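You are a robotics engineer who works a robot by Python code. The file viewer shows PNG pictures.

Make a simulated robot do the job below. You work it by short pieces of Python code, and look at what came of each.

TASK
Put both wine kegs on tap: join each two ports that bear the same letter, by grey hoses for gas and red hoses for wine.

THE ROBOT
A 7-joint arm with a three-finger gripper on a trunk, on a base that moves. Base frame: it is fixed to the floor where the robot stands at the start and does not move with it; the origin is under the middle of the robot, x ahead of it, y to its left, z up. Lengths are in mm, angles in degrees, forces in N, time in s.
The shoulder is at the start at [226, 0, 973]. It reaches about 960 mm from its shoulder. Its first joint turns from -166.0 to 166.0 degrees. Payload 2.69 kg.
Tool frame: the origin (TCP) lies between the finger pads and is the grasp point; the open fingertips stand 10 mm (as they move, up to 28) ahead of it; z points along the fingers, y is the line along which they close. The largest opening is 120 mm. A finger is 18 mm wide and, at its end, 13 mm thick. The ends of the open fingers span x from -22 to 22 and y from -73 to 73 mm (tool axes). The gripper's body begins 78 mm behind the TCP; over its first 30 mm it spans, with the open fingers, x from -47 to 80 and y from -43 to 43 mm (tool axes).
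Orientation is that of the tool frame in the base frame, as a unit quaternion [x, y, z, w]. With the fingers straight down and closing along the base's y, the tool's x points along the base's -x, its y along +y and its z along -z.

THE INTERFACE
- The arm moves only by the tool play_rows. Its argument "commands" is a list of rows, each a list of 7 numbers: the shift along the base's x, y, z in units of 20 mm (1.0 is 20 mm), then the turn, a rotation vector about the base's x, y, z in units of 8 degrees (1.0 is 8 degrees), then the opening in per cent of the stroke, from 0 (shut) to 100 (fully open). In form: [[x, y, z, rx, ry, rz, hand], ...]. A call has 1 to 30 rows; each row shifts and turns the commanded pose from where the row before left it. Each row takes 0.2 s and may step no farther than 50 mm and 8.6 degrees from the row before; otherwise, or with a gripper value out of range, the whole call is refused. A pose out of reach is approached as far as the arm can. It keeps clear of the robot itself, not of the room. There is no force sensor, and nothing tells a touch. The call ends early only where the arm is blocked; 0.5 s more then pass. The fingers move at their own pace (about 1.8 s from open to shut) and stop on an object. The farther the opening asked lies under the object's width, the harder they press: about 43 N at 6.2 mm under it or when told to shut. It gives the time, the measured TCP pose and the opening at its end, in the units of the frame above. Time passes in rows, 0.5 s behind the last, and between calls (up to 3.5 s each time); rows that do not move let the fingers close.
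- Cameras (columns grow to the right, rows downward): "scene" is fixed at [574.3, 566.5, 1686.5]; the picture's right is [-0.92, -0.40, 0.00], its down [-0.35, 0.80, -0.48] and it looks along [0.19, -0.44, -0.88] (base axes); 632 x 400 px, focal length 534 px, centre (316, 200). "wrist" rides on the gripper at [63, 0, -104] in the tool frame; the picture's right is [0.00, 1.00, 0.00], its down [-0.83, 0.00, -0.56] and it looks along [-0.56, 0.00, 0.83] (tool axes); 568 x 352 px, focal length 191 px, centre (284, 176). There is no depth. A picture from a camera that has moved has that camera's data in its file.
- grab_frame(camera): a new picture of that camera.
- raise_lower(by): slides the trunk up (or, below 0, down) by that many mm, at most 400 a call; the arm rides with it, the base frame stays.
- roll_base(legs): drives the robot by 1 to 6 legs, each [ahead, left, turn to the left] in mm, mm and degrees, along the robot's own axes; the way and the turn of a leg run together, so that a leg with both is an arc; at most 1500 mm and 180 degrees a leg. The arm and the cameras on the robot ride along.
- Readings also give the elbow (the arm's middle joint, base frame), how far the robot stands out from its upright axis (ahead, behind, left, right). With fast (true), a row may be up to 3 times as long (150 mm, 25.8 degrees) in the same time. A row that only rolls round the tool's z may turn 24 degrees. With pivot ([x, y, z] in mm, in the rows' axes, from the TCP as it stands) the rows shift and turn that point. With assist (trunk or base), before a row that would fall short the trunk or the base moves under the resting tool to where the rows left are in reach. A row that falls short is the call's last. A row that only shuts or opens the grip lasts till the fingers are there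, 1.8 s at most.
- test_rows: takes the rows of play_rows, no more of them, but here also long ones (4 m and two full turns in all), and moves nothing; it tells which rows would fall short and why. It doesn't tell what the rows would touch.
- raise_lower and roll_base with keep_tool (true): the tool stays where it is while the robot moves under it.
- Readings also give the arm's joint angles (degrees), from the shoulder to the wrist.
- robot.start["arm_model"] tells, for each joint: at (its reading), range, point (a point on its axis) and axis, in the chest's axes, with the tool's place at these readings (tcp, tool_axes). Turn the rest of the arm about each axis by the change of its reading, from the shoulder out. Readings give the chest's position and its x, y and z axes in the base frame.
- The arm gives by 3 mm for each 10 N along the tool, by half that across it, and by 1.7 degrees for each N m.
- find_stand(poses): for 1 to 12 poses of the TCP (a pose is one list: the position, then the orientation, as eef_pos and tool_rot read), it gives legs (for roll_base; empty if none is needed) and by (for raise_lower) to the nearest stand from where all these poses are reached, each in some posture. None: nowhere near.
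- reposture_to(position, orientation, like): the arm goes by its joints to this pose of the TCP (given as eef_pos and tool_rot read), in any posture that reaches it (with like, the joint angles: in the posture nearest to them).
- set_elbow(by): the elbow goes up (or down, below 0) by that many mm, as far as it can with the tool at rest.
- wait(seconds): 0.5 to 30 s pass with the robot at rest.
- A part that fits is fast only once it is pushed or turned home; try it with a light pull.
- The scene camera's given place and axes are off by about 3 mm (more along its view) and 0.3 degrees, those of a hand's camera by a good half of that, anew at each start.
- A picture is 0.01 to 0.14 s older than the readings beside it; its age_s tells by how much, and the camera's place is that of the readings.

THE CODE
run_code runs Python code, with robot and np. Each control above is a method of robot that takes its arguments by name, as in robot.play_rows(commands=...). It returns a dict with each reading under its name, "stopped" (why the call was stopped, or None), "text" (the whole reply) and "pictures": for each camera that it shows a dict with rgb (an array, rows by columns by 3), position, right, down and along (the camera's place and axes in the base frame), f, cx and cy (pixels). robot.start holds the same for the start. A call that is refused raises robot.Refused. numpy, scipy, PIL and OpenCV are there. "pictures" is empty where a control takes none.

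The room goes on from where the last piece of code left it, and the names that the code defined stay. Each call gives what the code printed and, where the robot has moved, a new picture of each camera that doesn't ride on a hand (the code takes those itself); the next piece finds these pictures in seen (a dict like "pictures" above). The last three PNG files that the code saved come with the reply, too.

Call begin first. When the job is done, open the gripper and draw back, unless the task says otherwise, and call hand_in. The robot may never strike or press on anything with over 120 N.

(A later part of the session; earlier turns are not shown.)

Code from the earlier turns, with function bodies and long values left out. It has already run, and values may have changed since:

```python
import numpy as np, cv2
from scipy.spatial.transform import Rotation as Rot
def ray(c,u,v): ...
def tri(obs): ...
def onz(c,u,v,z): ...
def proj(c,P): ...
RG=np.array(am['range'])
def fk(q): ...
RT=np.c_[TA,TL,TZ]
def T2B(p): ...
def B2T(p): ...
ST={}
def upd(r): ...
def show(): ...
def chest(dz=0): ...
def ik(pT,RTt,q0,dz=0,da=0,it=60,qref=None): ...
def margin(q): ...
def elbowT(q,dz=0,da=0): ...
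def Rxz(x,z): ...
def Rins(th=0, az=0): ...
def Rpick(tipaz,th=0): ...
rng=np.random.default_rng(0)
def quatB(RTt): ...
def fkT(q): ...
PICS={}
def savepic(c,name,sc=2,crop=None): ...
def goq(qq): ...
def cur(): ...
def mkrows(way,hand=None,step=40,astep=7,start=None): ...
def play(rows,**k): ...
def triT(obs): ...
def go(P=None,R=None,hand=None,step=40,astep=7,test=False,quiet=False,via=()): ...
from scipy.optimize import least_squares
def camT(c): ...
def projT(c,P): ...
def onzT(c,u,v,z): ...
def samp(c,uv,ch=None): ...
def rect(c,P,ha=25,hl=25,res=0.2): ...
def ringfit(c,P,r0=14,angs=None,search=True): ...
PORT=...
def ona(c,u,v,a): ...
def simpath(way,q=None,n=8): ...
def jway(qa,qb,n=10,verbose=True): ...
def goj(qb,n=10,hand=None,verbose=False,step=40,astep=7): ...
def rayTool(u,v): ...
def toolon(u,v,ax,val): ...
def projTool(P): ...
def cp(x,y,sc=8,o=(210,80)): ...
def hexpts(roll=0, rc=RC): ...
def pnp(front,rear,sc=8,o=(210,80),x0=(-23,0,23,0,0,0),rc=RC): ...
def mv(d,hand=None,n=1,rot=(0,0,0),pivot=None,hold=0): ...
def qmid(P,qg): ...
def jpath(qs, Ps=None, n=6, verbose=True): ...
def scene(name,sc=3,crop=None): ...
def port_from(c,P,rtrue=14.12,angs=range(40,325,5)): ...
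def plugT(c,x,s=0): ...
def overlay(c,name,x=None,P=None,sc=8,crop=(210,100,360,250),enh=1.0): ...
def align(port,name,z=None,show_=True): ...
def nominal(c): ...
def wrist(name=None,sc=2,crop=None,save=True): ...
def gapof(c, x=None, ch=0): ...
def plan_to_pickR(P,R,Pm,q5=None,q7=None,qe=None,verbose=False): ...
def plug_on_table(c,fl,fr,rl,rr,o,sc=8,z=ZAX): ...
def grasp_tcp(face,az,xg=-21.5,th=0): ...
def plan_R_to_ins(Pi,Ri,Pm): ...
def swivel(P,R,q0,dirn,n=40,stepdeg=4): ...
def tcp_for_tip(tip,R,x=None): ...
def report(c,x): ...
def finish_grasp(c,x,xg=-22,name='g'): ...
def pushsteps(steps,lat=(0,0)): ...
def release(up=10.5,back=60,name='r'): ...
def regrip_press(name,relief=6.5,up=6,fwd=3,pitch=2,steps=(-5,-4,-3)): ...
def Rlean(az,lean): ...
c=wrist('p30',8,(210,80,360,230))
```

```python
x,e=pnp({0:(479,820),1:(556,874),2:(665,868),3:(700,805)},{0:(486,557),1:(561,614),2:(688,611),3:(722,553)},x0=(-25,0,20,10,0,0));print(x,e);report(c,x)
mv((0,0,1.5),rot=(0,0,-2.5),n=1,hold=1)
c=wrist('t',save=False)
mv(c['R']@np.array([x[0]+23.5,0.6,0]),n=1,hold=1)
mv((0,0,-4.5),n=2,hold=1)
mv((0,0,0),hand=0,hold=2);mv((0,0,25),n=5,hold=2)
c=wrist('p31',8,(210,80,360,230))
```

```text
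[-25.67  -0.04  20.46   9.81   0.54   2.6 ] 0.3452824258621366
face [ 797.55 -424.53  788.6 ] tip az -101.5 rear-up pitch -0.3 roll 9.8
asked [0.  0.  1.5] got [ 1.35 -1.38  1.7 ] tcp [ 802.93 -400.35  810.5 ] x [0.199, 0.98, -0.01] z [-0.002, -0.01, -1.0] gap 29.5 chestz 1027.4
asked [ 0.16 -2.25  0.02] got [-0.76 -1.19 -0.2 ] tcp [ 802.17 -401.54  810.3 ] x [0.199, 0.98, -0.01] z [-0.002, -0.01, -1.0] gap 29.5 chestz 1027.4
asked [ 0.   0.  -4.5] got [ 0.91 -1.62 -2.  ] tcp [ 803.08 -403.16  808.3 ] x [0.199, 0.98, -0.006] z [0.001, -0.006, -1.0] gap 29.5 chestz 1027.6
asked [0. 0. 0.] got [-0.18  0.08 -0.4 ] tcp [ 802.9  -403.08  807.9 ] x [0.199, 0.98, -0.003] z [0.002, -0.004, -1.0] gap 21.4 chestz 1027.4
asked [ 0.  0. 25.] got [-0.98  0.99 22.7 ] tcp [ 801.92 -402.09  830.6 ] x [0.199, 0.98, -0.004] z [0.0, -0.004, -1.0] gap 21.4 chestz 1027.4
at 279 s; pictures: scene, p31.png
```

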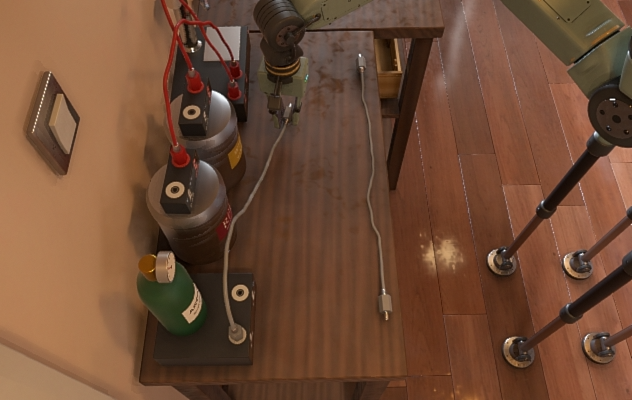

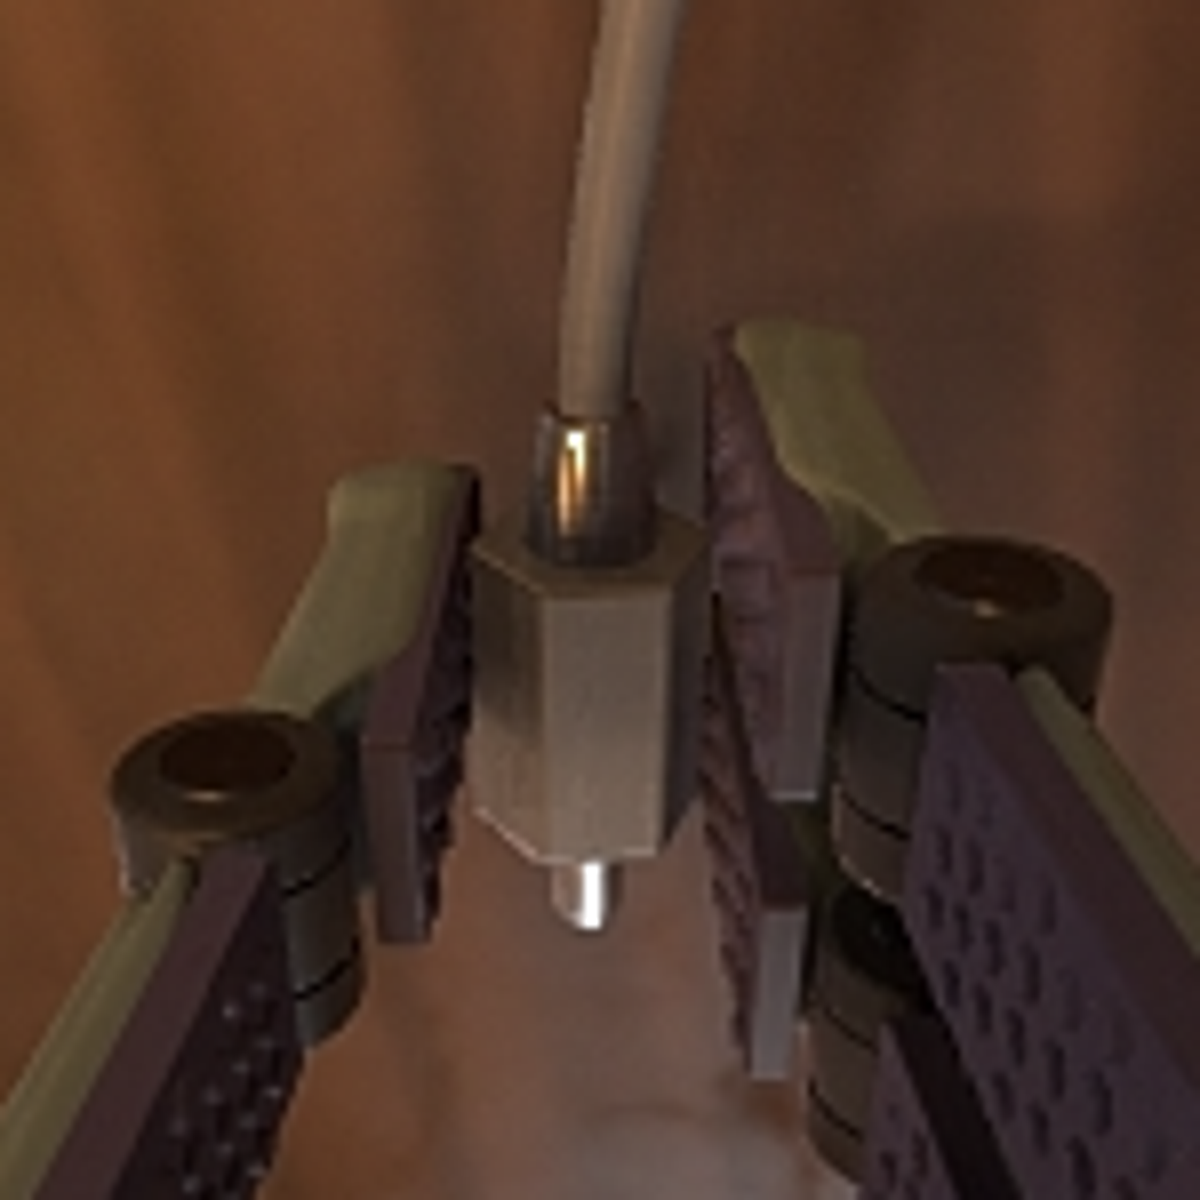

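```python
GR,e=pnp({0:(473,808),1:(546,863),2:(657,856),3:(697,795)},{0:(471,545),1:(545,597),2:(670,591),3:(710,530)},x0=(-25,0,20,10,0,0));print(GR,e)
def qat(P,qg):
    qg=np.array(qg,float)
    def res(x):
        q=qg.copy();q[:4]=x
        return np.r_[(fkT(q)[0]-np.array(P,float)),0.05*(x-qg[:4])]
    q=qg.copy();q[:4]=least_squares(res,qg[:4]).x;return q
go((795,-375,870),None,step=15)
qa=qat((805,-310,960),[78,110,-102,115,-30,14,-50]);print(qa)
w=jpath([ST['joint angles'],qa],n=8)
rows=mkrows(w,step=25,astep=6.5);t=robot.test_rows(commands=rows[:30])['text'];print(len(rows),t)
qb=qa.copy();qb[5]=-18;_=jway(qa,qb,3)
```

```text
[-23.86  -0.56  19.83   8.61  -0.1    1.07] 0.3718188618143853
t 280.7 tcpT [ 794.38 -375.61  868.9 ] x [0.201, 0.98, -0.007] z [-0.006, -0.005, -1.0] gap 21.4 
 q [54.4, 109.9, -100.3, 86.8, -69.5, 82.0, -50.2] elbowT [ 464.47 -512.99 1145.9 ] base [119.3, -222.6, 23.3] chestz 1028.8
[ 81.45 111.62 -98.63 115.19 -30.    14.   -50.  ]
[ 59. 112. -99.  90. -65.  74. -50.] [ 795. -367.  880.] z [0.09, 0.11, -0.99] x [0.23, 0.96, 0.13] elb [ 440. -527. 1156.] wr [ 773. -394. 1113.]
[ 64. 113. -99.  94. -60.  65. -50.] [ 796. -359.  892.] z [0.19, 0.23, -0.96] x [0.26, 0.93, 0.27] elb [ 416. -539. 1163.] wr [ 752. -413. 1116.]
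[ 68. 113. -98.  97. -55.  56. -50.] [ 798. -351.  903.] z [0.28, 0.34, -0.9] x [0.28, 0.87, 0.41] elb [ 394. -550. 1166.] wr [ 731. -430. 1115.]
[ 72. 113. -98. 101. -50.  48. -50.] [ 799. -343.  914.] z [0.37, 0.43, -0.82] x [0.3, 0.79, 0.54] elb [ 374. -560. 1167.] wr [ 711. -443. 1108.]
[ 75. 113. -98. 104. -45.  40. -50.] [ 801. -335.  926.] z [0.46, 0.5, -0.73] x [0.31, 0.68, 0.66] elb [ 356. -568. 1165.] wr [ 692. -452. 1099.]
[ 78. 113. -98. 108. -40.  31. -50.] [ 802. -326.  937.] z [0.55, 0.54, -0.64] x [0.32, 0.57, 0.76] elb [ 340. -574. 1162.] wr [ 674. -455. 1087.]
[ 80. 112. -98. 112. -35.  22. -50.] [ 804. -318.  949.] z [0.62, 0.57, -0.54] x [0.32, 0.44, 0.84] elb [ 329. -578. 1159.] wr [ 657. -452. 1075.]
[ 81. 112. -99. 115. -30.  14. -50.] [ 805. -310.  960.] z [0.69, 0.57, -0.44] x [0.31, 0.32, 0.9] elb [ 320. -582. 1156.] wr [ 642. -444. 1064.]
16 every row is in reach
[ 81. 112. -99. 115. -30.   3. -50.] [ 832.64 -328.75  988.28] z [0.81, 0.49, -0.32] x [0.22, 0.25, 0.94] elb [ 320.35 -581.6  1156.45] wr [ 641.98 -443.99 1064.32]
[ 81. 112. -99. 115. -30.  -7. -50.] [ 853.69 -351.49 1019.18] z [0.9, 0.39, -0.19] x [0.12, 0.2, 0.97] elb [ 320.35 -581.6  1156.45] wr [ 641.98 -443.99 1064.32]
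[ 81. 112. -99. 115. -30. -18. -50.] [ 867.42 -377.41 1051.65] z [0.96, 0.28, -0.05] x [0.01, 0.16, 0.99] elb [ 320.35 -581.6  1156.45] wr [ 641.98 -443.99 1064.32]
at 281 s; pictures: scene
```

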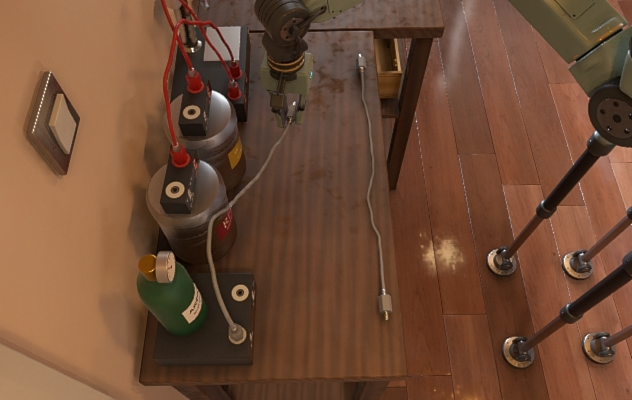

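```python
play(rows);show()
qc=np.array(ST['joint angles']);g=qc.copy();g[5]=-22
qb=qat((815,-280,1000),g);print(qb)
w=jpath([qc,qb],n=6)
rows=mkrows(w,step=25,astep=7.5);t=robot.test_rows(commands=rows[:30])['text'];print(len(rows),t)
```

```text
t 284.4 tcpT [ 807.08 -308.9   961.3 ] x [0.312, 0.314, 0.896] z [0.697, 0.565, -0.441] gap 21.4 
 q [82.2, 93.8, -86.9, 115.2, -72.0, 28.1, -17.5] elbowT [ 320.9  -606.54 1054.4 ] base [119.3, -222.6, 23.3] chestz 1028.8
[  81.04   90.94 -101.65  121.98  -72.    -22.    -17.5 ]
[ 83.  94. -89. 117. -72.  20. -18.] [ 808. -305.  968.] z [0.74, 0.58, -0.34] x [0.25, 0.24, 0.94] elb [ 312. -606. 1051.] wr [ 633. -441. 1048.]
[ 84.  93. -92. 119. -72.  11. -18.] [ 809. -300.  974.] z [0.78, 0.58, -0.24] x [0.18, 0.16, 0.97] elb [ 308. -607. 1047.] wr [ 627. -437. 1031.]
[ 84.  93. -94. 120. -72.   3. -18.] [ 811. -295.  981.] z [0.8, 0.58, -0.14] x [0.11, 0.07, 0.99] elb [ 307. -608. 1043.] wr [ 622. -431. 1013.]
[ 84.  92. -97. 121. -72.  -5. -18.] [ 812. -290.  987.] z [0.82, 0.57, -0.03] x [0.05, -0.01, 1.0] elb [ 310. -607. 1038.] wr [ 619. -424.  994.]
[ 83.  92. -99. 122. -72. -14. -18.] [ 814. -285.  994.] z [0.83, 0.55, 0.07] x [-0.02, -0.1, 1.0] elb [ 316. -606. 1033.] wr [ 617. -414.  977.]
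[  81.   91. -102.  122.  -72.  -22.  -18.] [ 815. -280. 1000.] z [0.84, 0.52, 0.17] x [-0.09, -0.18, 0.98] elb [ 326. -604. 1028.] wr [ 618. -402.  960.]
6 every row is in reach
at 284 s; pictures: scene
```

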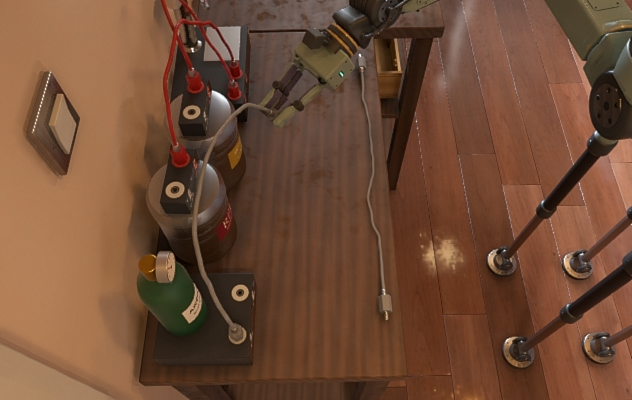

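```python
for P,R in [((815,-240,1020),Rins(0,10)),((810,-220,1020),Rins(5,15))]:
    q,e=ik(P,R,[70,105,-98,128,-5,-50,-75],qref=np.array([70,100,-98,128,-5,-50,-75]));print(q,e)
    _=jway(ST['joint angles'],q,6)
```

```text
[ 70.36 100.62 -96.15 134.55  -5.6  -53.25 -75.23] 5.128677078411851e-16
[ 80.  95. -88. 118. -61.  15. -27.] [ 804.86 -254.79  999.93] z [0.71, 0.66, -0.25] x [0.15, 0.2, 0.97] elb [ 331.02 -601.34 1060.73] wr [ 638.85 -411.33 1057.82]
[ 78.  96. -90. 122. -50.   1. -37.] [ 804.69 -221.63 1034.  ] z [0.73, 0.68, -0.07] x [0.03, 0.07, 1.0] elb [ 342.89 -597.44 1066.9 ] wr [ 632.59 -381.41 1050.31]
[ 76.  97. -92. 125. -39. -13. -46.] [ 808.16 -207.68 1056.54] z [0.78, 0.62, 0.06] x [-0.05, -0.03, 1.0] elb [ 354.54 -593.05 1073.06] wr [ 623.67 -353.23 1042.64]
[ 74.  98. -93. 128. -28. -26. -56.] [ 814.1  -208.87 1062.38] z [0.86, 0.5, 0.12] x [-0.09, -0.08, 0.99] elb [ 365.96 -588.17 1079.2 ] wr [ 612.32 -326.98 1034.94]
[ 72.  99. -95. 131. -17. -40. -66.] [ 818.3  -220.85 1049.55] z [0.93, 0.35, 0.09] x [-0.08, -0.07, 0.99] elb [ 377.13 -582.82 1085.34] wr [ 598.75 -302.83 1027.34]
[ 70. 101. -96. 135.  -6. -53. -75.] [ 815.03 -240.   1020.01] z [0.98, 0.17, 0.0] x [0.0, 0.0, 1.0] elb [ 388.02 -577.   1091.45] wr [ 583.21 -280.93 1019.98]
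[ 70.67 105.57 -94.52 134.49   1.66 -46.39 -75.38] 1.243185849058451e-15
[ 80.  96. -88. 118. -60.  16. -27.] [ 802.26 -253.91 1000.25] z [0.7, 0.67, -0.27] x [0.17, 0.21, 0.96] elb [ 330.62 -600.92 1066.06] wr [ 638.6  -411.16 1062.7 ]
[ 78.  98. -89. 122. -47.   3. -37.] [ 800.36 -218.36 1033.96] z [0.71, 0.69, -0.11] x [0.07, 0.09, 0.99] elb [ 342.01 -596.36 1077.52] wr [ 632.2  -381.12 1059.46]
[ 76. 100. -91. 125. -35.  -9. -46.] [ 802.84 -200.63 1056.06] z [0.76, 0.65, 0.0] x [0.0, -0.01, 1.0] elb [ 353.1  -591.09 1088.94] wr [ 623.28 -352.86 1055.46]
[ 75. 102. -92. 128. -23. -22. -56.] [ 808.39 -197.2  1061.75] z [0.83, 0.55, 0.05] x [-0.02, -0.05, 1.0] elb [ 363.84 -585.11 1100.29] wr [ 612.04 -326.61 1050.87]
[ 73. 104. -93. 131. -11. -34. -66.] [ 812.74 -204.56 1049.15] z [0.91, 0.42, 0.01] x [0.0, -0.04, 1.0] elb [ 374.19 -578.45 1111.57] wr [ 598.71 -302.52 1045.83]
[ 71. 106. -95. 134.   2. -46. -75.] [ 810.03 -220.   1020.01] z [0.96, 0.26, -0.09] x [0.08, 0.02, 1.0] elb [ 384.1  -571.14 1122.77] wr [ 583.53 -280.74 1040.5 ]
at 284 s; pictures: none, as the robot has not moved
```

```python
try:
    goq(q);show()
except robot.Refused as ex: print('refused',ex)
c=wrist('i45',2)
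```

```text
refused it found no way there; nothing moved
at 284 s; pictures: scene, i45.png
```

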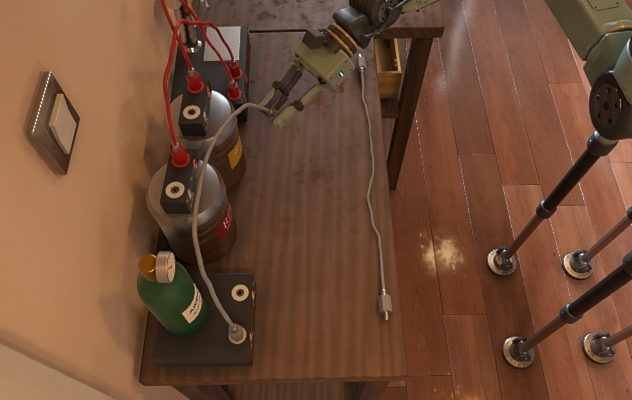

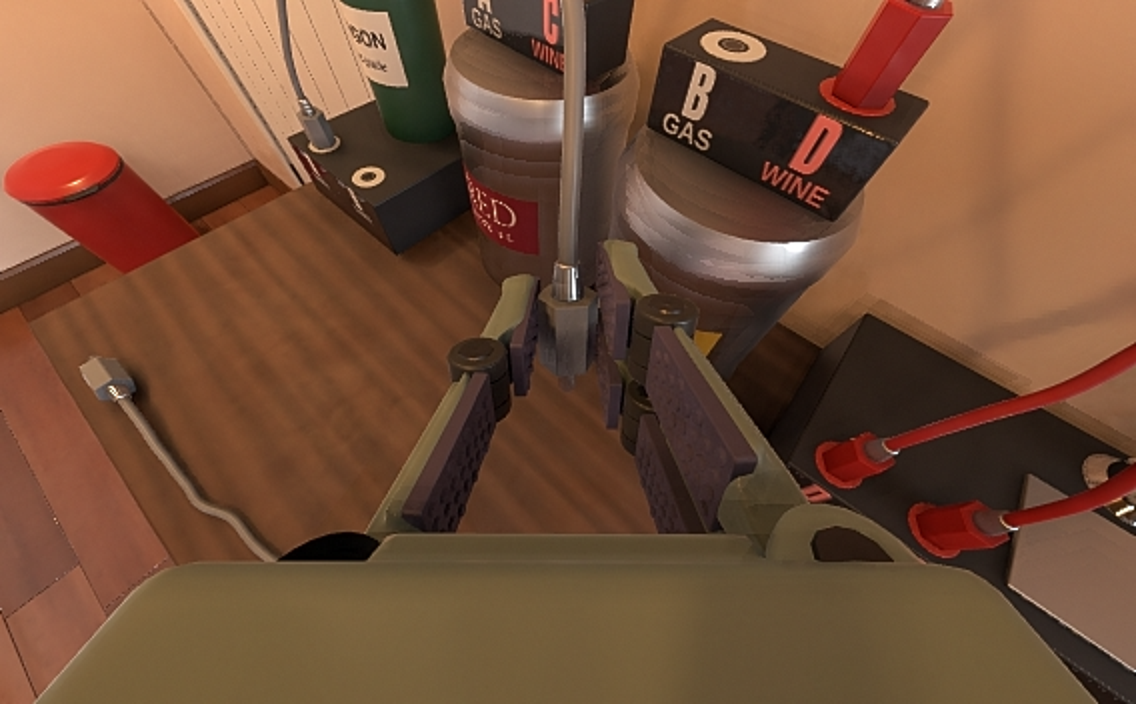

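```python
def try_reposture(cands,amax=835,zmin=930):
    for P,R,ref in cands:
        q,e=ik(P,R,ref,qref=np.array(ref,float))
        w=jway(ST['joint angles'],q,12,False);Ps=np.array([x[0] for x in w])
        ok=e<1e-3 and Ps[:,0].max()<amax and Ps[:,2].min()>zmin and margin(q)>6
        print(P,np.round(q),'amax',round(Ps[:,0].max()),'l',np.round([Ps[:,1].min(),Ps[:,1].max()]),'z',np.round([Ps[:,2].min(),Ps[:,2].max()]),ok)
        if not ok: continue
        try:
            goq(q);show();return True
        except robot.Refused as ex: print('  refused',ex)
    return False
cands=[((815,-240,1020),Rins(0,10),[70,100,-98,128,-5,-50,-75]),
((800,-200,1040),Rins(15,0),[60,105,-90,128,20,-65,-90]),
((800,-260,1050),Rins(10,0),[70,105,-88,128,20,-55,-90]),
((810,-160,1050),Rins(10,5),[55,105,-90,128,20,-65,-90]),
((790,-220,1000),Rins(25,10),[60,100,-85,128,40,-60,-100])]
print(try_reposture(cands))
```

```text
(815, -240, 1020) [ 70. 101. -96. 135.  -6. -53. -75.] amax 818 l [-279. -207.] z [ 981. 1062.] True
  refused it found no way there; nothing moved
(800, -200, 1040) [ 60. 107. -84. 135.  30. -72. -87.] amax 829 l [-267. -178.] z [ 999. 1133.] True
  refused it found no way there; nothing moved
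(800, -260, 1050) [ 71. 106. -85. 136.  22. -64. -86.] amax 819 l [-275. -213.] z [ 995. 1123.] True
  refused it found no way there; nothing moved
(810, -160, 1050) [ 55. 105. -85. 133.  22. -71. -86.] amax 830 l [-265. -153.] z [ 997. 1129.] True
  refused it found no way there; nothing moved
(790, -220, 1000) [  69.  102.  -82.  134.   42.  -58. -104.] amax 824 l [-273. -208.] z [ 996. 1113.] True
  refused it found no way there; nothing moved
False
at 284 s; pictures: scene
```

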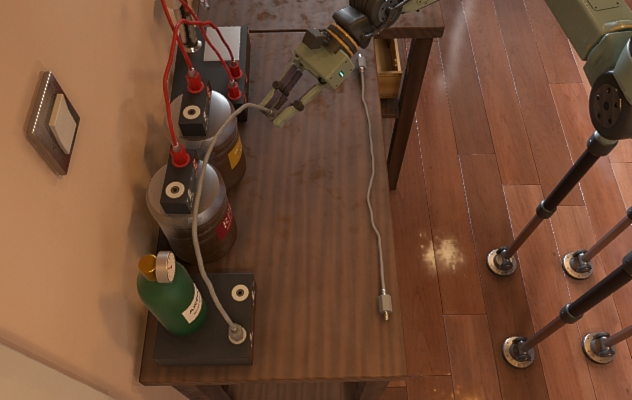

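```python
def simrows(q,way,P0=None,R0_=None,lam=1e-3,W=None,sub=3):
    q=np.array(q,float);c_,C=chest();out=[]
    W=np.ones(7) if W is None else np.array(W,float)
    if P0 is None: P0,R0_,_=fkT(q)
    for P1,R1 in way:
        rv=Rot.from_matrix(R1@R0_.T).as_rotvec()
        for t in np.linspace(0,1,sub+1)[1:]:
            pc=C.T@(T2B(P0+(P1-P0)*t)-c_);Rc=C.T@RT@Rot.from_rotvec(rv*t).as_matrix()@R0_
            for k in range(10):
                p_,R_,pts,axs=fk(q);e=np.r_[(pc-p_)/300,Rot.from_matrix(Rc@R_.T).as_rotvec()]
                J=np.r_[np.cross(axs,p_-pts).T/300,axs.T];Jw=J*W
                q=np.clip(q+np.degrees(W*(Jw.T@np.linalg.solve(Jw@Jw.T+lam*np.eye(6),e))),RG[:,0],RG[:,1])
        P0,R0_=P1,R1;out.append(q.copy())
    return np.array(out)
qs=[54.4,109.9,-100.3,86.8,-69.5,82.0,-50.2]
w1=jpath([qs,qa],n=8,verbose=False)
print(np.round(simrows(qs,w1)[-1]),'actual',ST['joint angles'])
qs5=[71.2,108.4,-99.7,81.3,-70.3,83.7,-83.7]
qi,e=ik((820,-490,915),Rins(0),[88,105,-112,120,-30,-38,-50],qref=np.array([88,103,-112,120,-30,-35,-55]));qm=qmid((810,-485,930),[92,105,-103,112,-33,0,-60])
w5=jpath([qs5,qm],n=8,verbose=False)+jpath([qm,qi],n=4,verbose=False)
print(np.round(simrows(qs5,w5)),'actual [85.8, 28.3, -62.2, 117.8, -136.0, 37.8, -9.5]')
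```

```text
[ 82.  94. -87. 115. -71.  28. -18.] actual [82.2, 93.8, -86.9, 115.2, -72.0, 28.1, -17.5]
[[  76.  107.  -96.   86.  -69.   76.  -79.]
 [  81.  105.  -93.   90.  -69.   69.  -75.]
 [  85.  101.  -90.   94.  -68.   61.  -69.]
 [  89.   98.  -89.   98.  -68.   53.  -63.]
 [  91.   94.  -89.  102.  -69.   44.  -56.]
 [  93.   92.  -89.  105.  -71.   34.  -47.]
 [  95.   92.  -92.  109.  -75.   23.  -35.]
 [  93.  104. -103.  112.  -88.    1.   -5.]
 [  87.  115. -116.  114.  -63.  -19.  -20.]
 [  85.  115. -120.  116.  -54.  -29.  -25.]
 [  84.  113. -122.  117.  -49.  -37.  -29.]
 [  82.  109. -122.  118.  -45.  -45.  -32.]] actual [85.8, 28.3, -62.2, 117.8, -136.0, 37.8, -9.5]
at 284 s; pictures: none, as the robot has not moved
```

```python
def dense(way,n=5):
    P0,R0_=cur();out=[]
    for P1,R1 in way:
        P1=np.array(P1,float);rv=Rot.from_matrix(R1@R0_.T).as_rotvec()
        for t in np.linspace(0,1,n+1)[1:]: out.append((P0+(P1-P0)*t,Rot.from_rotvec(rv*t).as_matrix()@R0_))
        P0,R0_=P1,R1
    return out
qc=np.array(ST['joint angles'])
for th1,az1 in [(0,45),(5,45),(-5,45),(10,45),(-10,45),(0,35),(10,35)]:
    way=[((805,-280,1000),Rins(th1,az1)),((815,-250,1010),Rins(th1,5))]
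    w=dense(way,6);res=[]
    for k in range(4):
        dR=Rot.from_rotvec(np.radians(rng.normal(0,0.7,3))).as_matrix()
        Q=simrows(qc,[(P,dR@R) for P,R in w],lam=[1e-4,1e-3,1e-2,1e-3][k],sub=[1,2,2,1][k]);res.append(Q[-1])
    print(th1,az1,'mid',np.round(Q[5]),'ends',[np.round(x[[1,4,5]]).tolist() for x in res])
```

```text
0 45 mid [ 82.  67. -79. 116. -65.  25. -40.] ends [[124.0, -5.0, -66.0], [123.0, -13.0, -63.0], [124.0, -10.0, -63.0], [124.0, -8.0, -64.0]]
5 45 mid [ 82.  73. -80. 116. -66.  26. -35.] ends [[124.0, -2.0, -58.0], [124.0, -1.0, -57.0], [124.0, -0.0, -57.0], [124.0, -1.0, -58.0]]
-5 45 mid [ 81.  60. -78. 115. -63.  26. -47.] ends [[113.0, -16.0, -67.0], [115.0, -16.0, -65.0], [114.0, -15.0, -66.0], [112.0, -16.0, -67.0]]
10 45 mid [ 81.  77. -80. 115. -65.  27. -32.] ends [[124.0, 10.0, -54.0], [124.0, 10.0, -51.0], [124.0, 8.0, -53.0], [124.0, 7.0, -53.0]]
-10 45 mid [ 81.  54. -76. 115. -62.  26. -51.] ends [[102.0, -24.0, -66.0], [99.0, -25.0, -65.0], [102.0, -22.0, -66.0], [102.0, -23.0, -67.0]]
0 35 mid [  83.  101. -101.  123.  -74.  -15.  -12.] ends [[122.0, -10.0, -63.0], [124.0, -8.0, -64.0], [124.0, -9.0, -63.0], [124.0, -8.0, -64.0]]
10 35 mid [  84.   88.  -88.  123. -111.   13.   22.] ends [[68.0, -162.0, 68.0], [124.0, 5.0, -52.0], [124.0, 6.0, -53.0], [65.0, -164.0, 69.0]]
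at 284 s; pictures: none, as the robot has not moved
```

```python
go((805,-280,1000),Rins(-5,45),step=20,astep=6,test=True)
go((815,-250,1010),Rins(-5,5),step=20,astep=7,test=True)
c=wrist('i46',2)
```

```text
t 286.0 tcpT [ 803.95 -282.88 1000.8 ] x [-0.06, -0.057, 0.997] z [0.705, 0.705, 0.083] gap 21.4 
 q [81.4, 60.2, -77.6, 115.3, -62.8, 26.2, -46.1] elbowT [ 315.68 -562.12  858.3 ] base [119.4, -222.6, 23.3] chestz 1028.8
t 287.9 tcpT [ 814.54 -248.15 1007.9 ] x [-0.088, -0.001, 0.996] z [0.992, 0.088, 0.087] gap 21.4 
 q [65.4, 107.7, -105.4, 134.8, -15.2, -65.3, -62.0] elbowT [ 412.7  -555.94 1129.  ] base [119.3, -222.6, 23.3] chestz 1029.0
at 288 s; pictures: scene, i46.png
```

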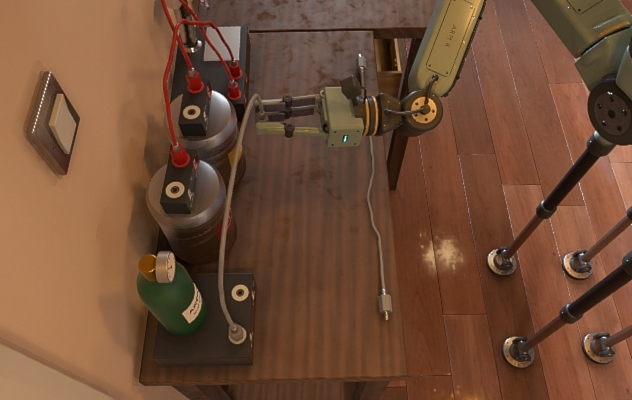

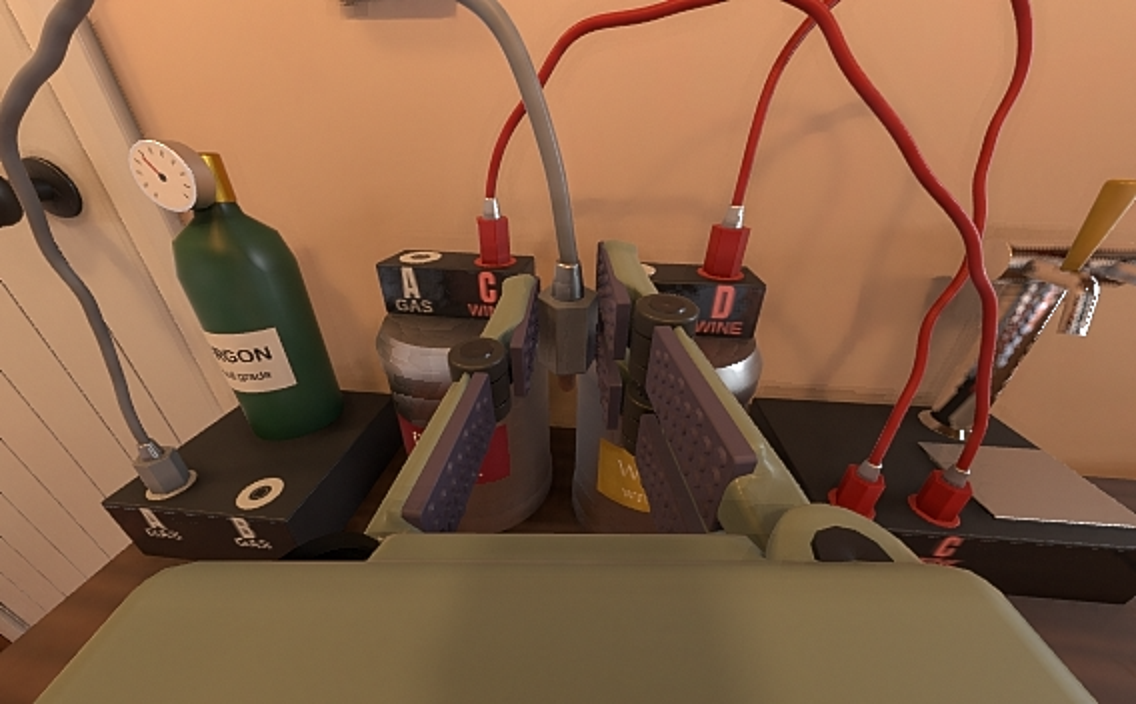

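```python
R=Rins(0,0);P=tcp_for_tip(np.array(PORT['kA'])+[0,0,14],R);print(P)
go(P,R,step=15,via=[((850,-150,1045),R),(P+[-40,0,10],R)],test=True)
d=align(PORT['kA'],'i47');savepic(PICS['i47'],'i47b',8,(210,100,360,250))
```

```text
[ 943.21 -132.84 1042.86]
t 291.5 tcpT [ 942.8  -133.39 1044.7 ] x [-0.001, -0.004, 1.0] z [1.0, 0.0, 0.001] gap 21.4 
 q [37.6, 105.3, -99.0, 107.8, 6.6, -67.2, -75.7] elbowT [ 537.31 -440.29 1113.9 ] base [119.3, -222.6, 23.3] chestz 1026.9
ring on z [ 962.75 -132.78  990.  ] r 14.23 n 50 sd 0.14 -> by size [ 961.83 -132.78  990.87]
tip [ 962.63 -132.38 1005.86] axis [ 0.   -0.02  1.  ] port-tip [  0.13  -0.39 -15.86]
at 291 s; pictures: scene, i47.png, i47b.png
```

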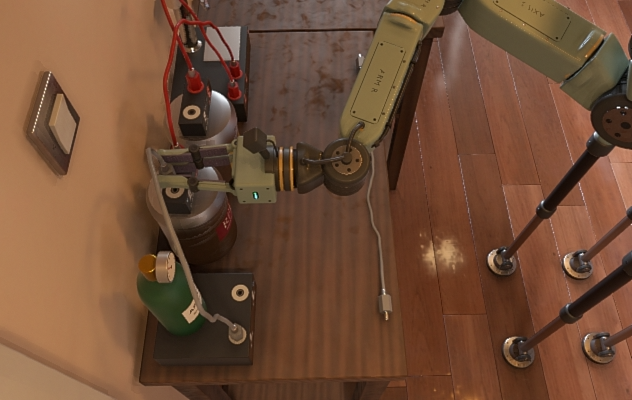

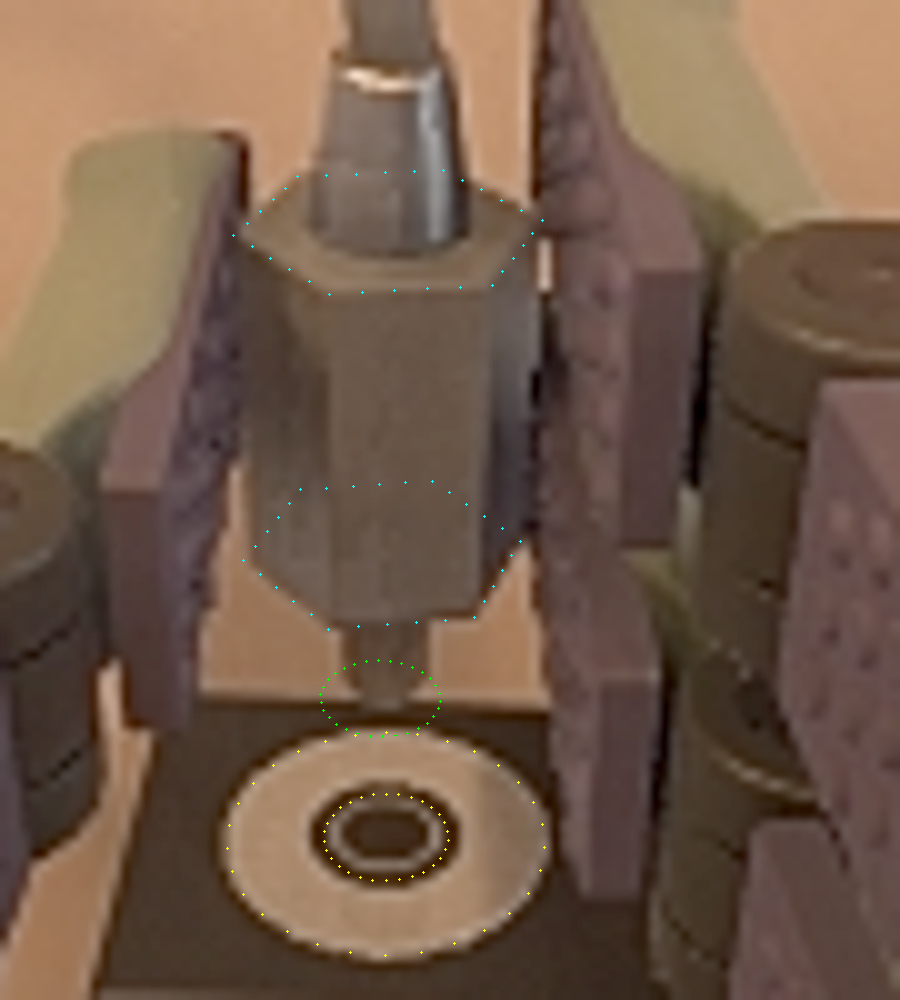

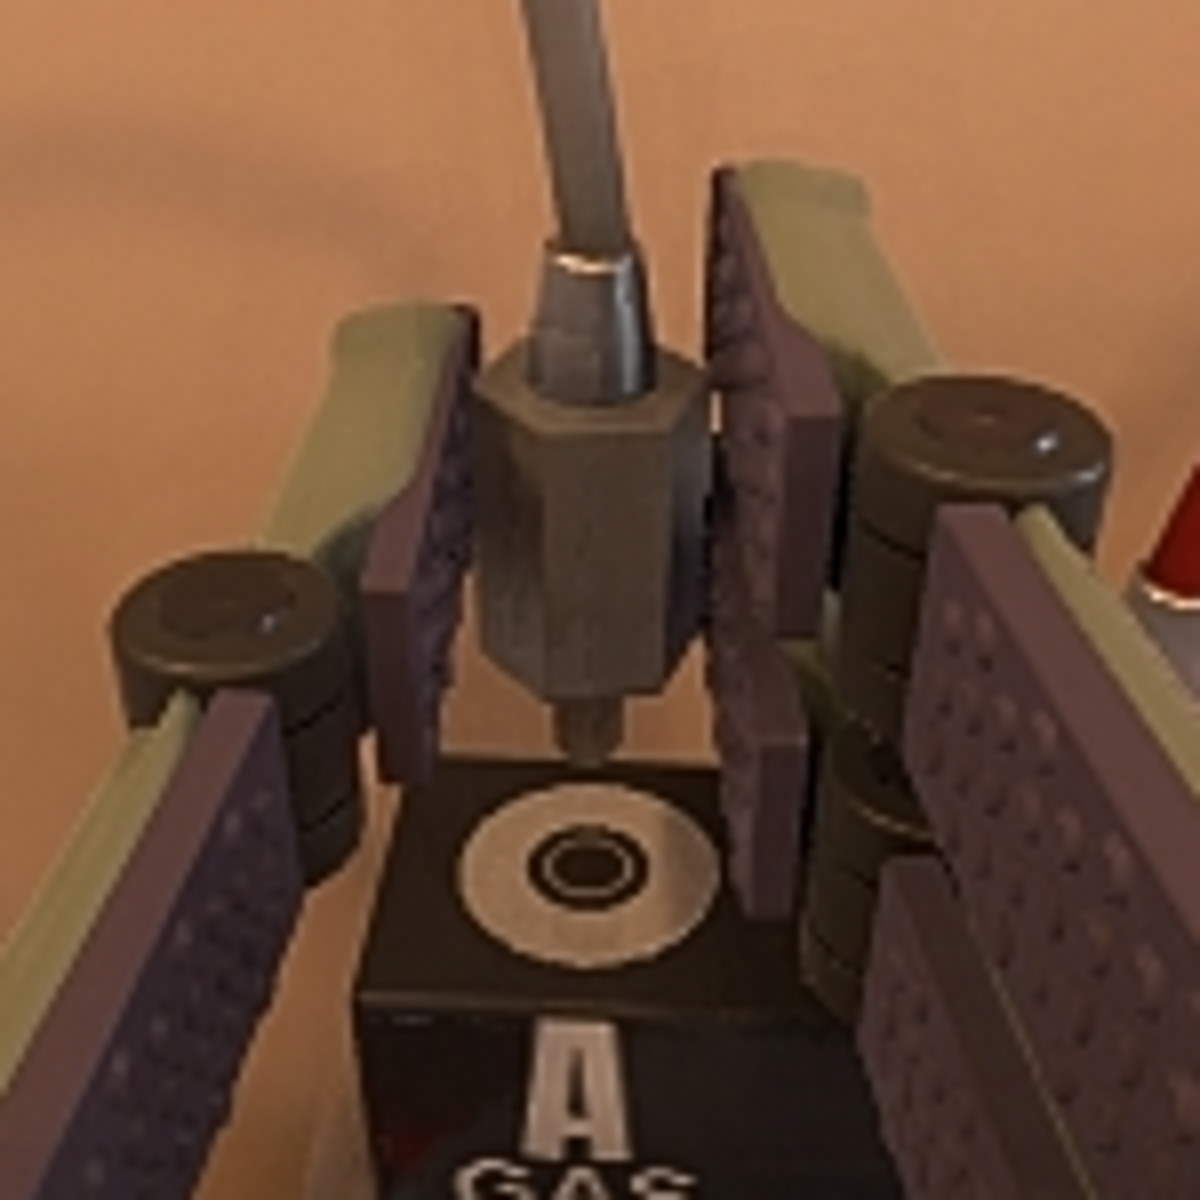

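```python
mv((0.6,0,-12),n=4,hold=2)
d=align(PORT['kA'],'i48')
```

```text
asked [  0.6   0.  -12. ] got [  1.4   0.9 -13.5] tcp [ 944.2  -132.49 1031.2 ] x [-0.001, -0.006, 1.0] z [1.0, -0.001, 0.001] gap 21.4 chestz 1026.9
ring on z [ 962.84 -132.16  990.  ] r 14.17 n 40 sd 0.17 -> by size [ 962.41 -132.16  990.37]
tip [ 964.04 -131.45  992.37] axis [ 0.   -0.02  1.  ] port-tip [-1.2  -0.71 -2.37]
at 293 s; pictures: scene, i48.png
```

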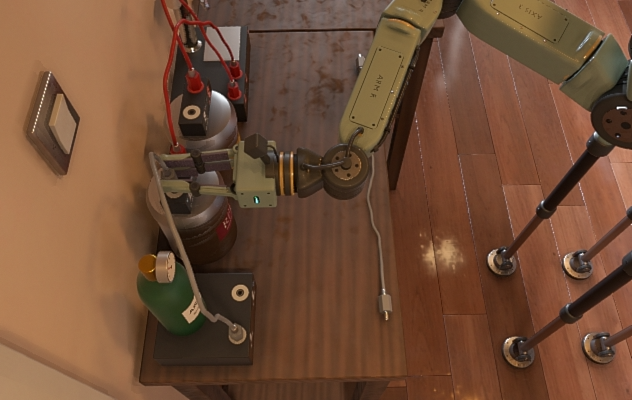

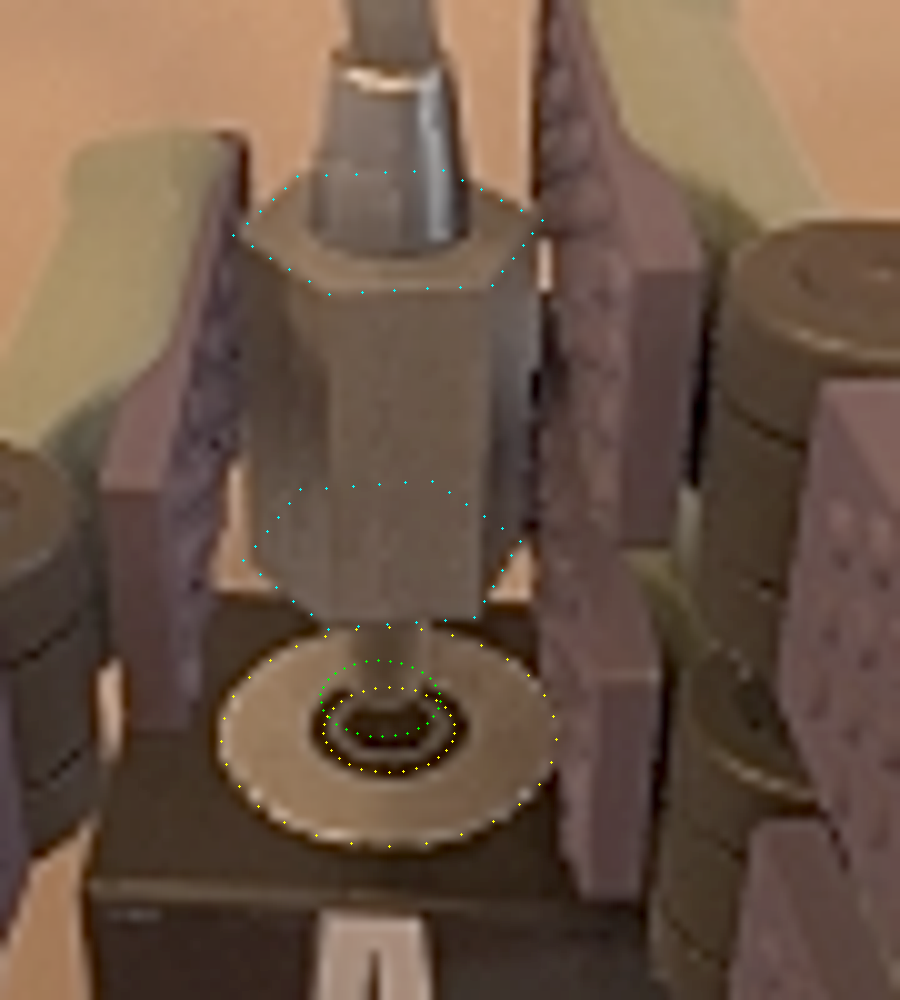

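```python
mv((-0.2,-0.3,-1),n=1,hold=1)
mv((0,0,-7),n=4,hold=2)
d=align(PORT['kA'],'i49');print(gapof(PICS['i49']))
```

```text
asked [-0.2 -0.3 -1. ] got [ 0.67 -2.39 -0.6 ] tcp [ 944.87 -134.88 1030.6 ] x [-0.001, -0.006, 1.0] z [1.0, -0.001, 0.001] gap 21.4 chestz 1026.8
asked [ 0.  0. -7.] got [-1.47  2.09 -6.7 ] tcp [ 943.41 -132.79 1023.9 ] x [-0.003, -0.005, 1.0] z [1.0, -0.001, 0.003] gap 21.4 chestz 1026.9
ring on z [ 961.64 -132.31  990.  ] r 14.21 n 34 sd 0.13 -> by size [ 960.9  -132.32  990.58]
tip [ 963.3  -131.77  985.09] axis [ 0.   -0.02  1.  ] port-tip [-1.65 -0.54  4.91]
[11.4 11.2 11.6 11.9 12. ]
at 295 s; pictures: scene, i49.png
```

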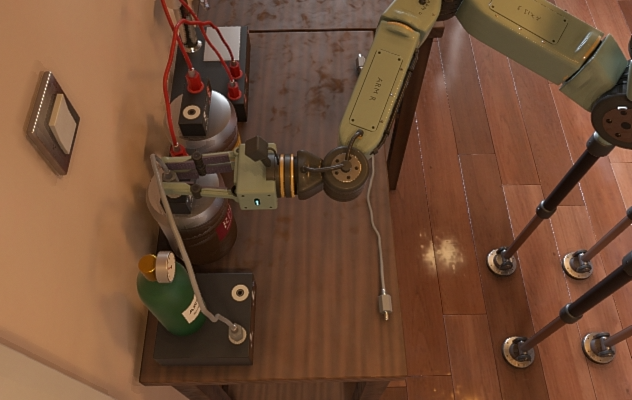

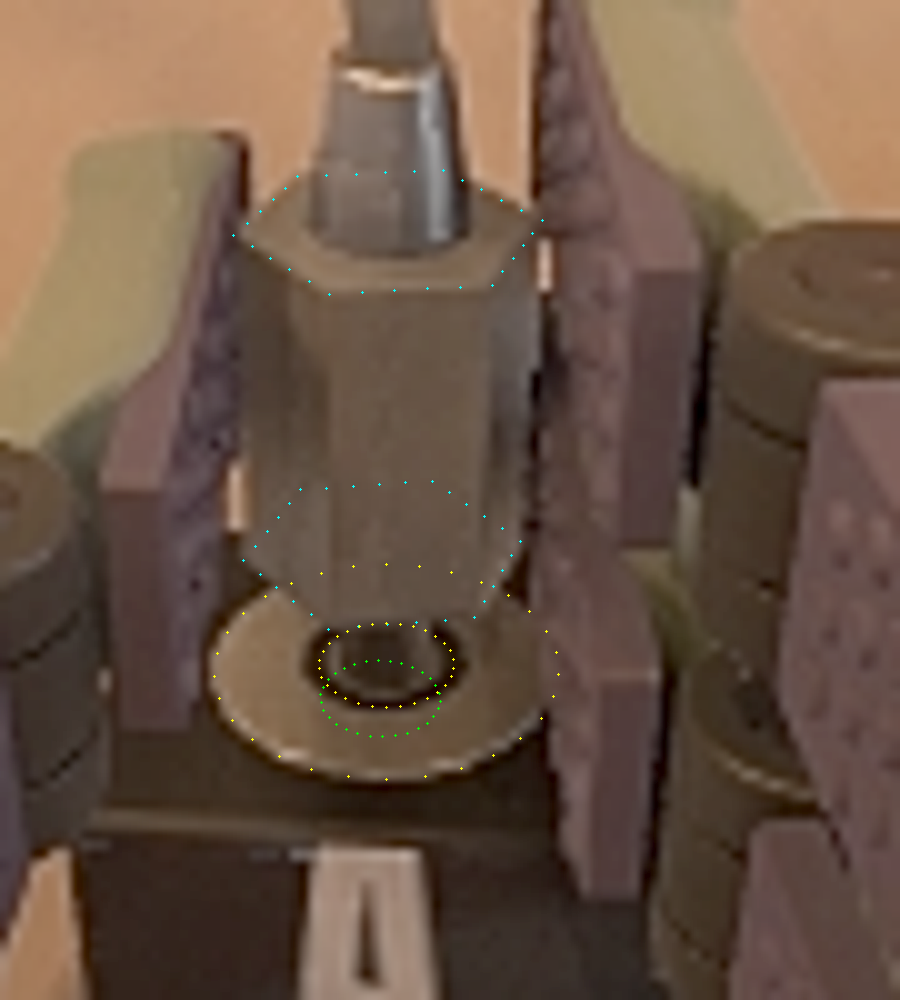

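```python
pushsteps((-4,-4,-4,-4))
d=align(PORT['kA'],'i50')
```

```text
asked [ 0.  0. -4.] got [ 0.46 -0.21 -2.7 ] tcp [ 943.86 -132.99 1021.2 ] x [-0.005, -0.008, 1.0] z [1.0, 0.004, 0.005] gap 21.4 chestz 1026.9
   gap [7.6 8.1 7.7 8.  8.1]
asked [ 0.  0. -4.] got [ 0.55 -0.25 -0.2 ] tcp [ 944.41 -133.24 1021.  ] x [-0.009, -0.007, 1.0] z [1.0, -0.001, 0.009] gap 21.4 chestz 1027.0
   gap [6.3 6.1 6.5 6.  6.1]
asked [ 0.  0. -4.] got [-1.28  0.8  -4.  ] tcp [ 943.13 -132.44 1017.  ] x [-0.016, -0.007, 1.0] z [1.0, 0.0, 0.016] gap 21.4 chestz 1027.1
   gap [4.5 5.1 4.7 5.  4.9]
asked [ 0.  0. -4.] got [ 0.64  0.7  -2.9 ] tcp [ 943.77 -131.74 1014.1 ] x [-0.013, -0.005, 1.0] z [1.0, 0.0, 0.013] gap 21.4 chestz 1028.4
   gap [0.6 0.5 0.9 0.7 0.4]
tip [ 964.04 -130.72  975.49] axis [-0.01 -0.02  1.  ] port-tip None
at 298 s; pictures: scene, i50.png
```

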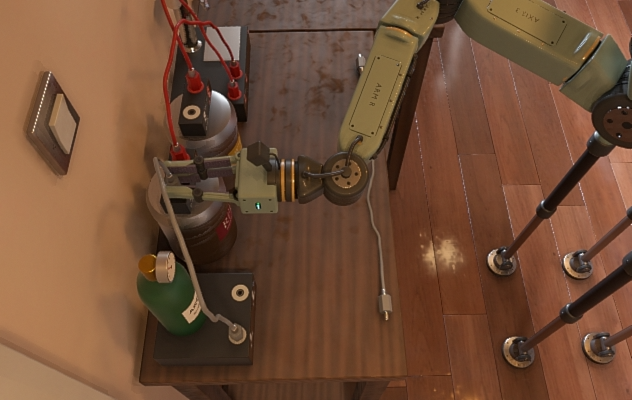

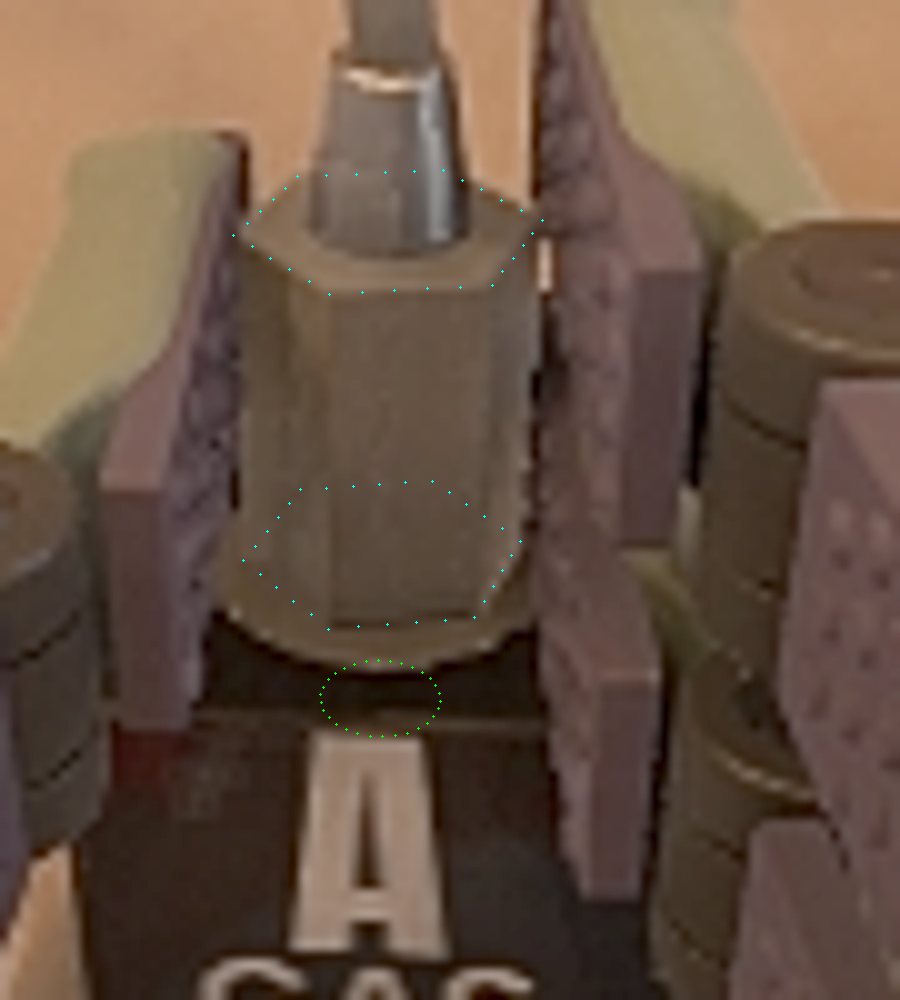

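```python
regrip_press('i51',relief=5.5,up=5,fwd=3,pitch=2,steps=(-5,-3,-3))
```

```text
asked [0.  0.  5.5] got [ 0.31 -0.03  0.1 ] tcp [ 944.09 -131.78 1014.2 ] x [-0.001, -0.007, 1.0] z [1.0, 0.0, 0.001] gap 21.4 chestz 1027.4
asked [0. 0. 0.] got [ 0.04  0.09 -0.1 ] tcp [ 944.13 -131.68 1014.1 ] x [-0.003, -0.007, 1.0] z [1.0, -0.003, 0.003] gap 32.0 chestz 1027.6
asked [3. 0. 5.] got [ 4.07 -2.17  3.8 ] tcp [ 948.19 -133.86 1017.9 ] x [0.031, -0.005, 1.0] z [1.0, -0.002, -0.031] gap 32.0 chestz 1027.5
asked [0. 0. 0.] got [0.  0.  0.1] tcp [ 948.19 -133.86 1018.  ] x [0.032, -0.004, 0.999] z [0.999, 0.008, -0.032] gap 21.6 chestz 1027.6
asked [ 0.  0. -5.] got [-0.31  0.03 -0.2 ] tcp [ 947.88 -133.83 1017.8 ] x [0.024, -0.004, 1.0] z [1.0, 0.006, -0.024] gap 21.6 chestz 1027.8
asked [ 0.  0. -3.] got [-0.22 -0.01 -0.4 ] tcp [ 947.65 -133.83 1017.4 ] x [0.018, -0.002, 1.0] z [1.0, 0.006, -0.018] gap 21.6 chestz 1027.8
asked [ 0.  0. -3.] got [-0.5   1.32 -1.6 ] tcp [ 947.16 -132.51 1015.8 ] x [0.014, -0.003, 1.0] z [1.0, 0.004, -0.014] gap 21.6 chestz 1027.2
at 303 s; pictures: scene, i51.png
```

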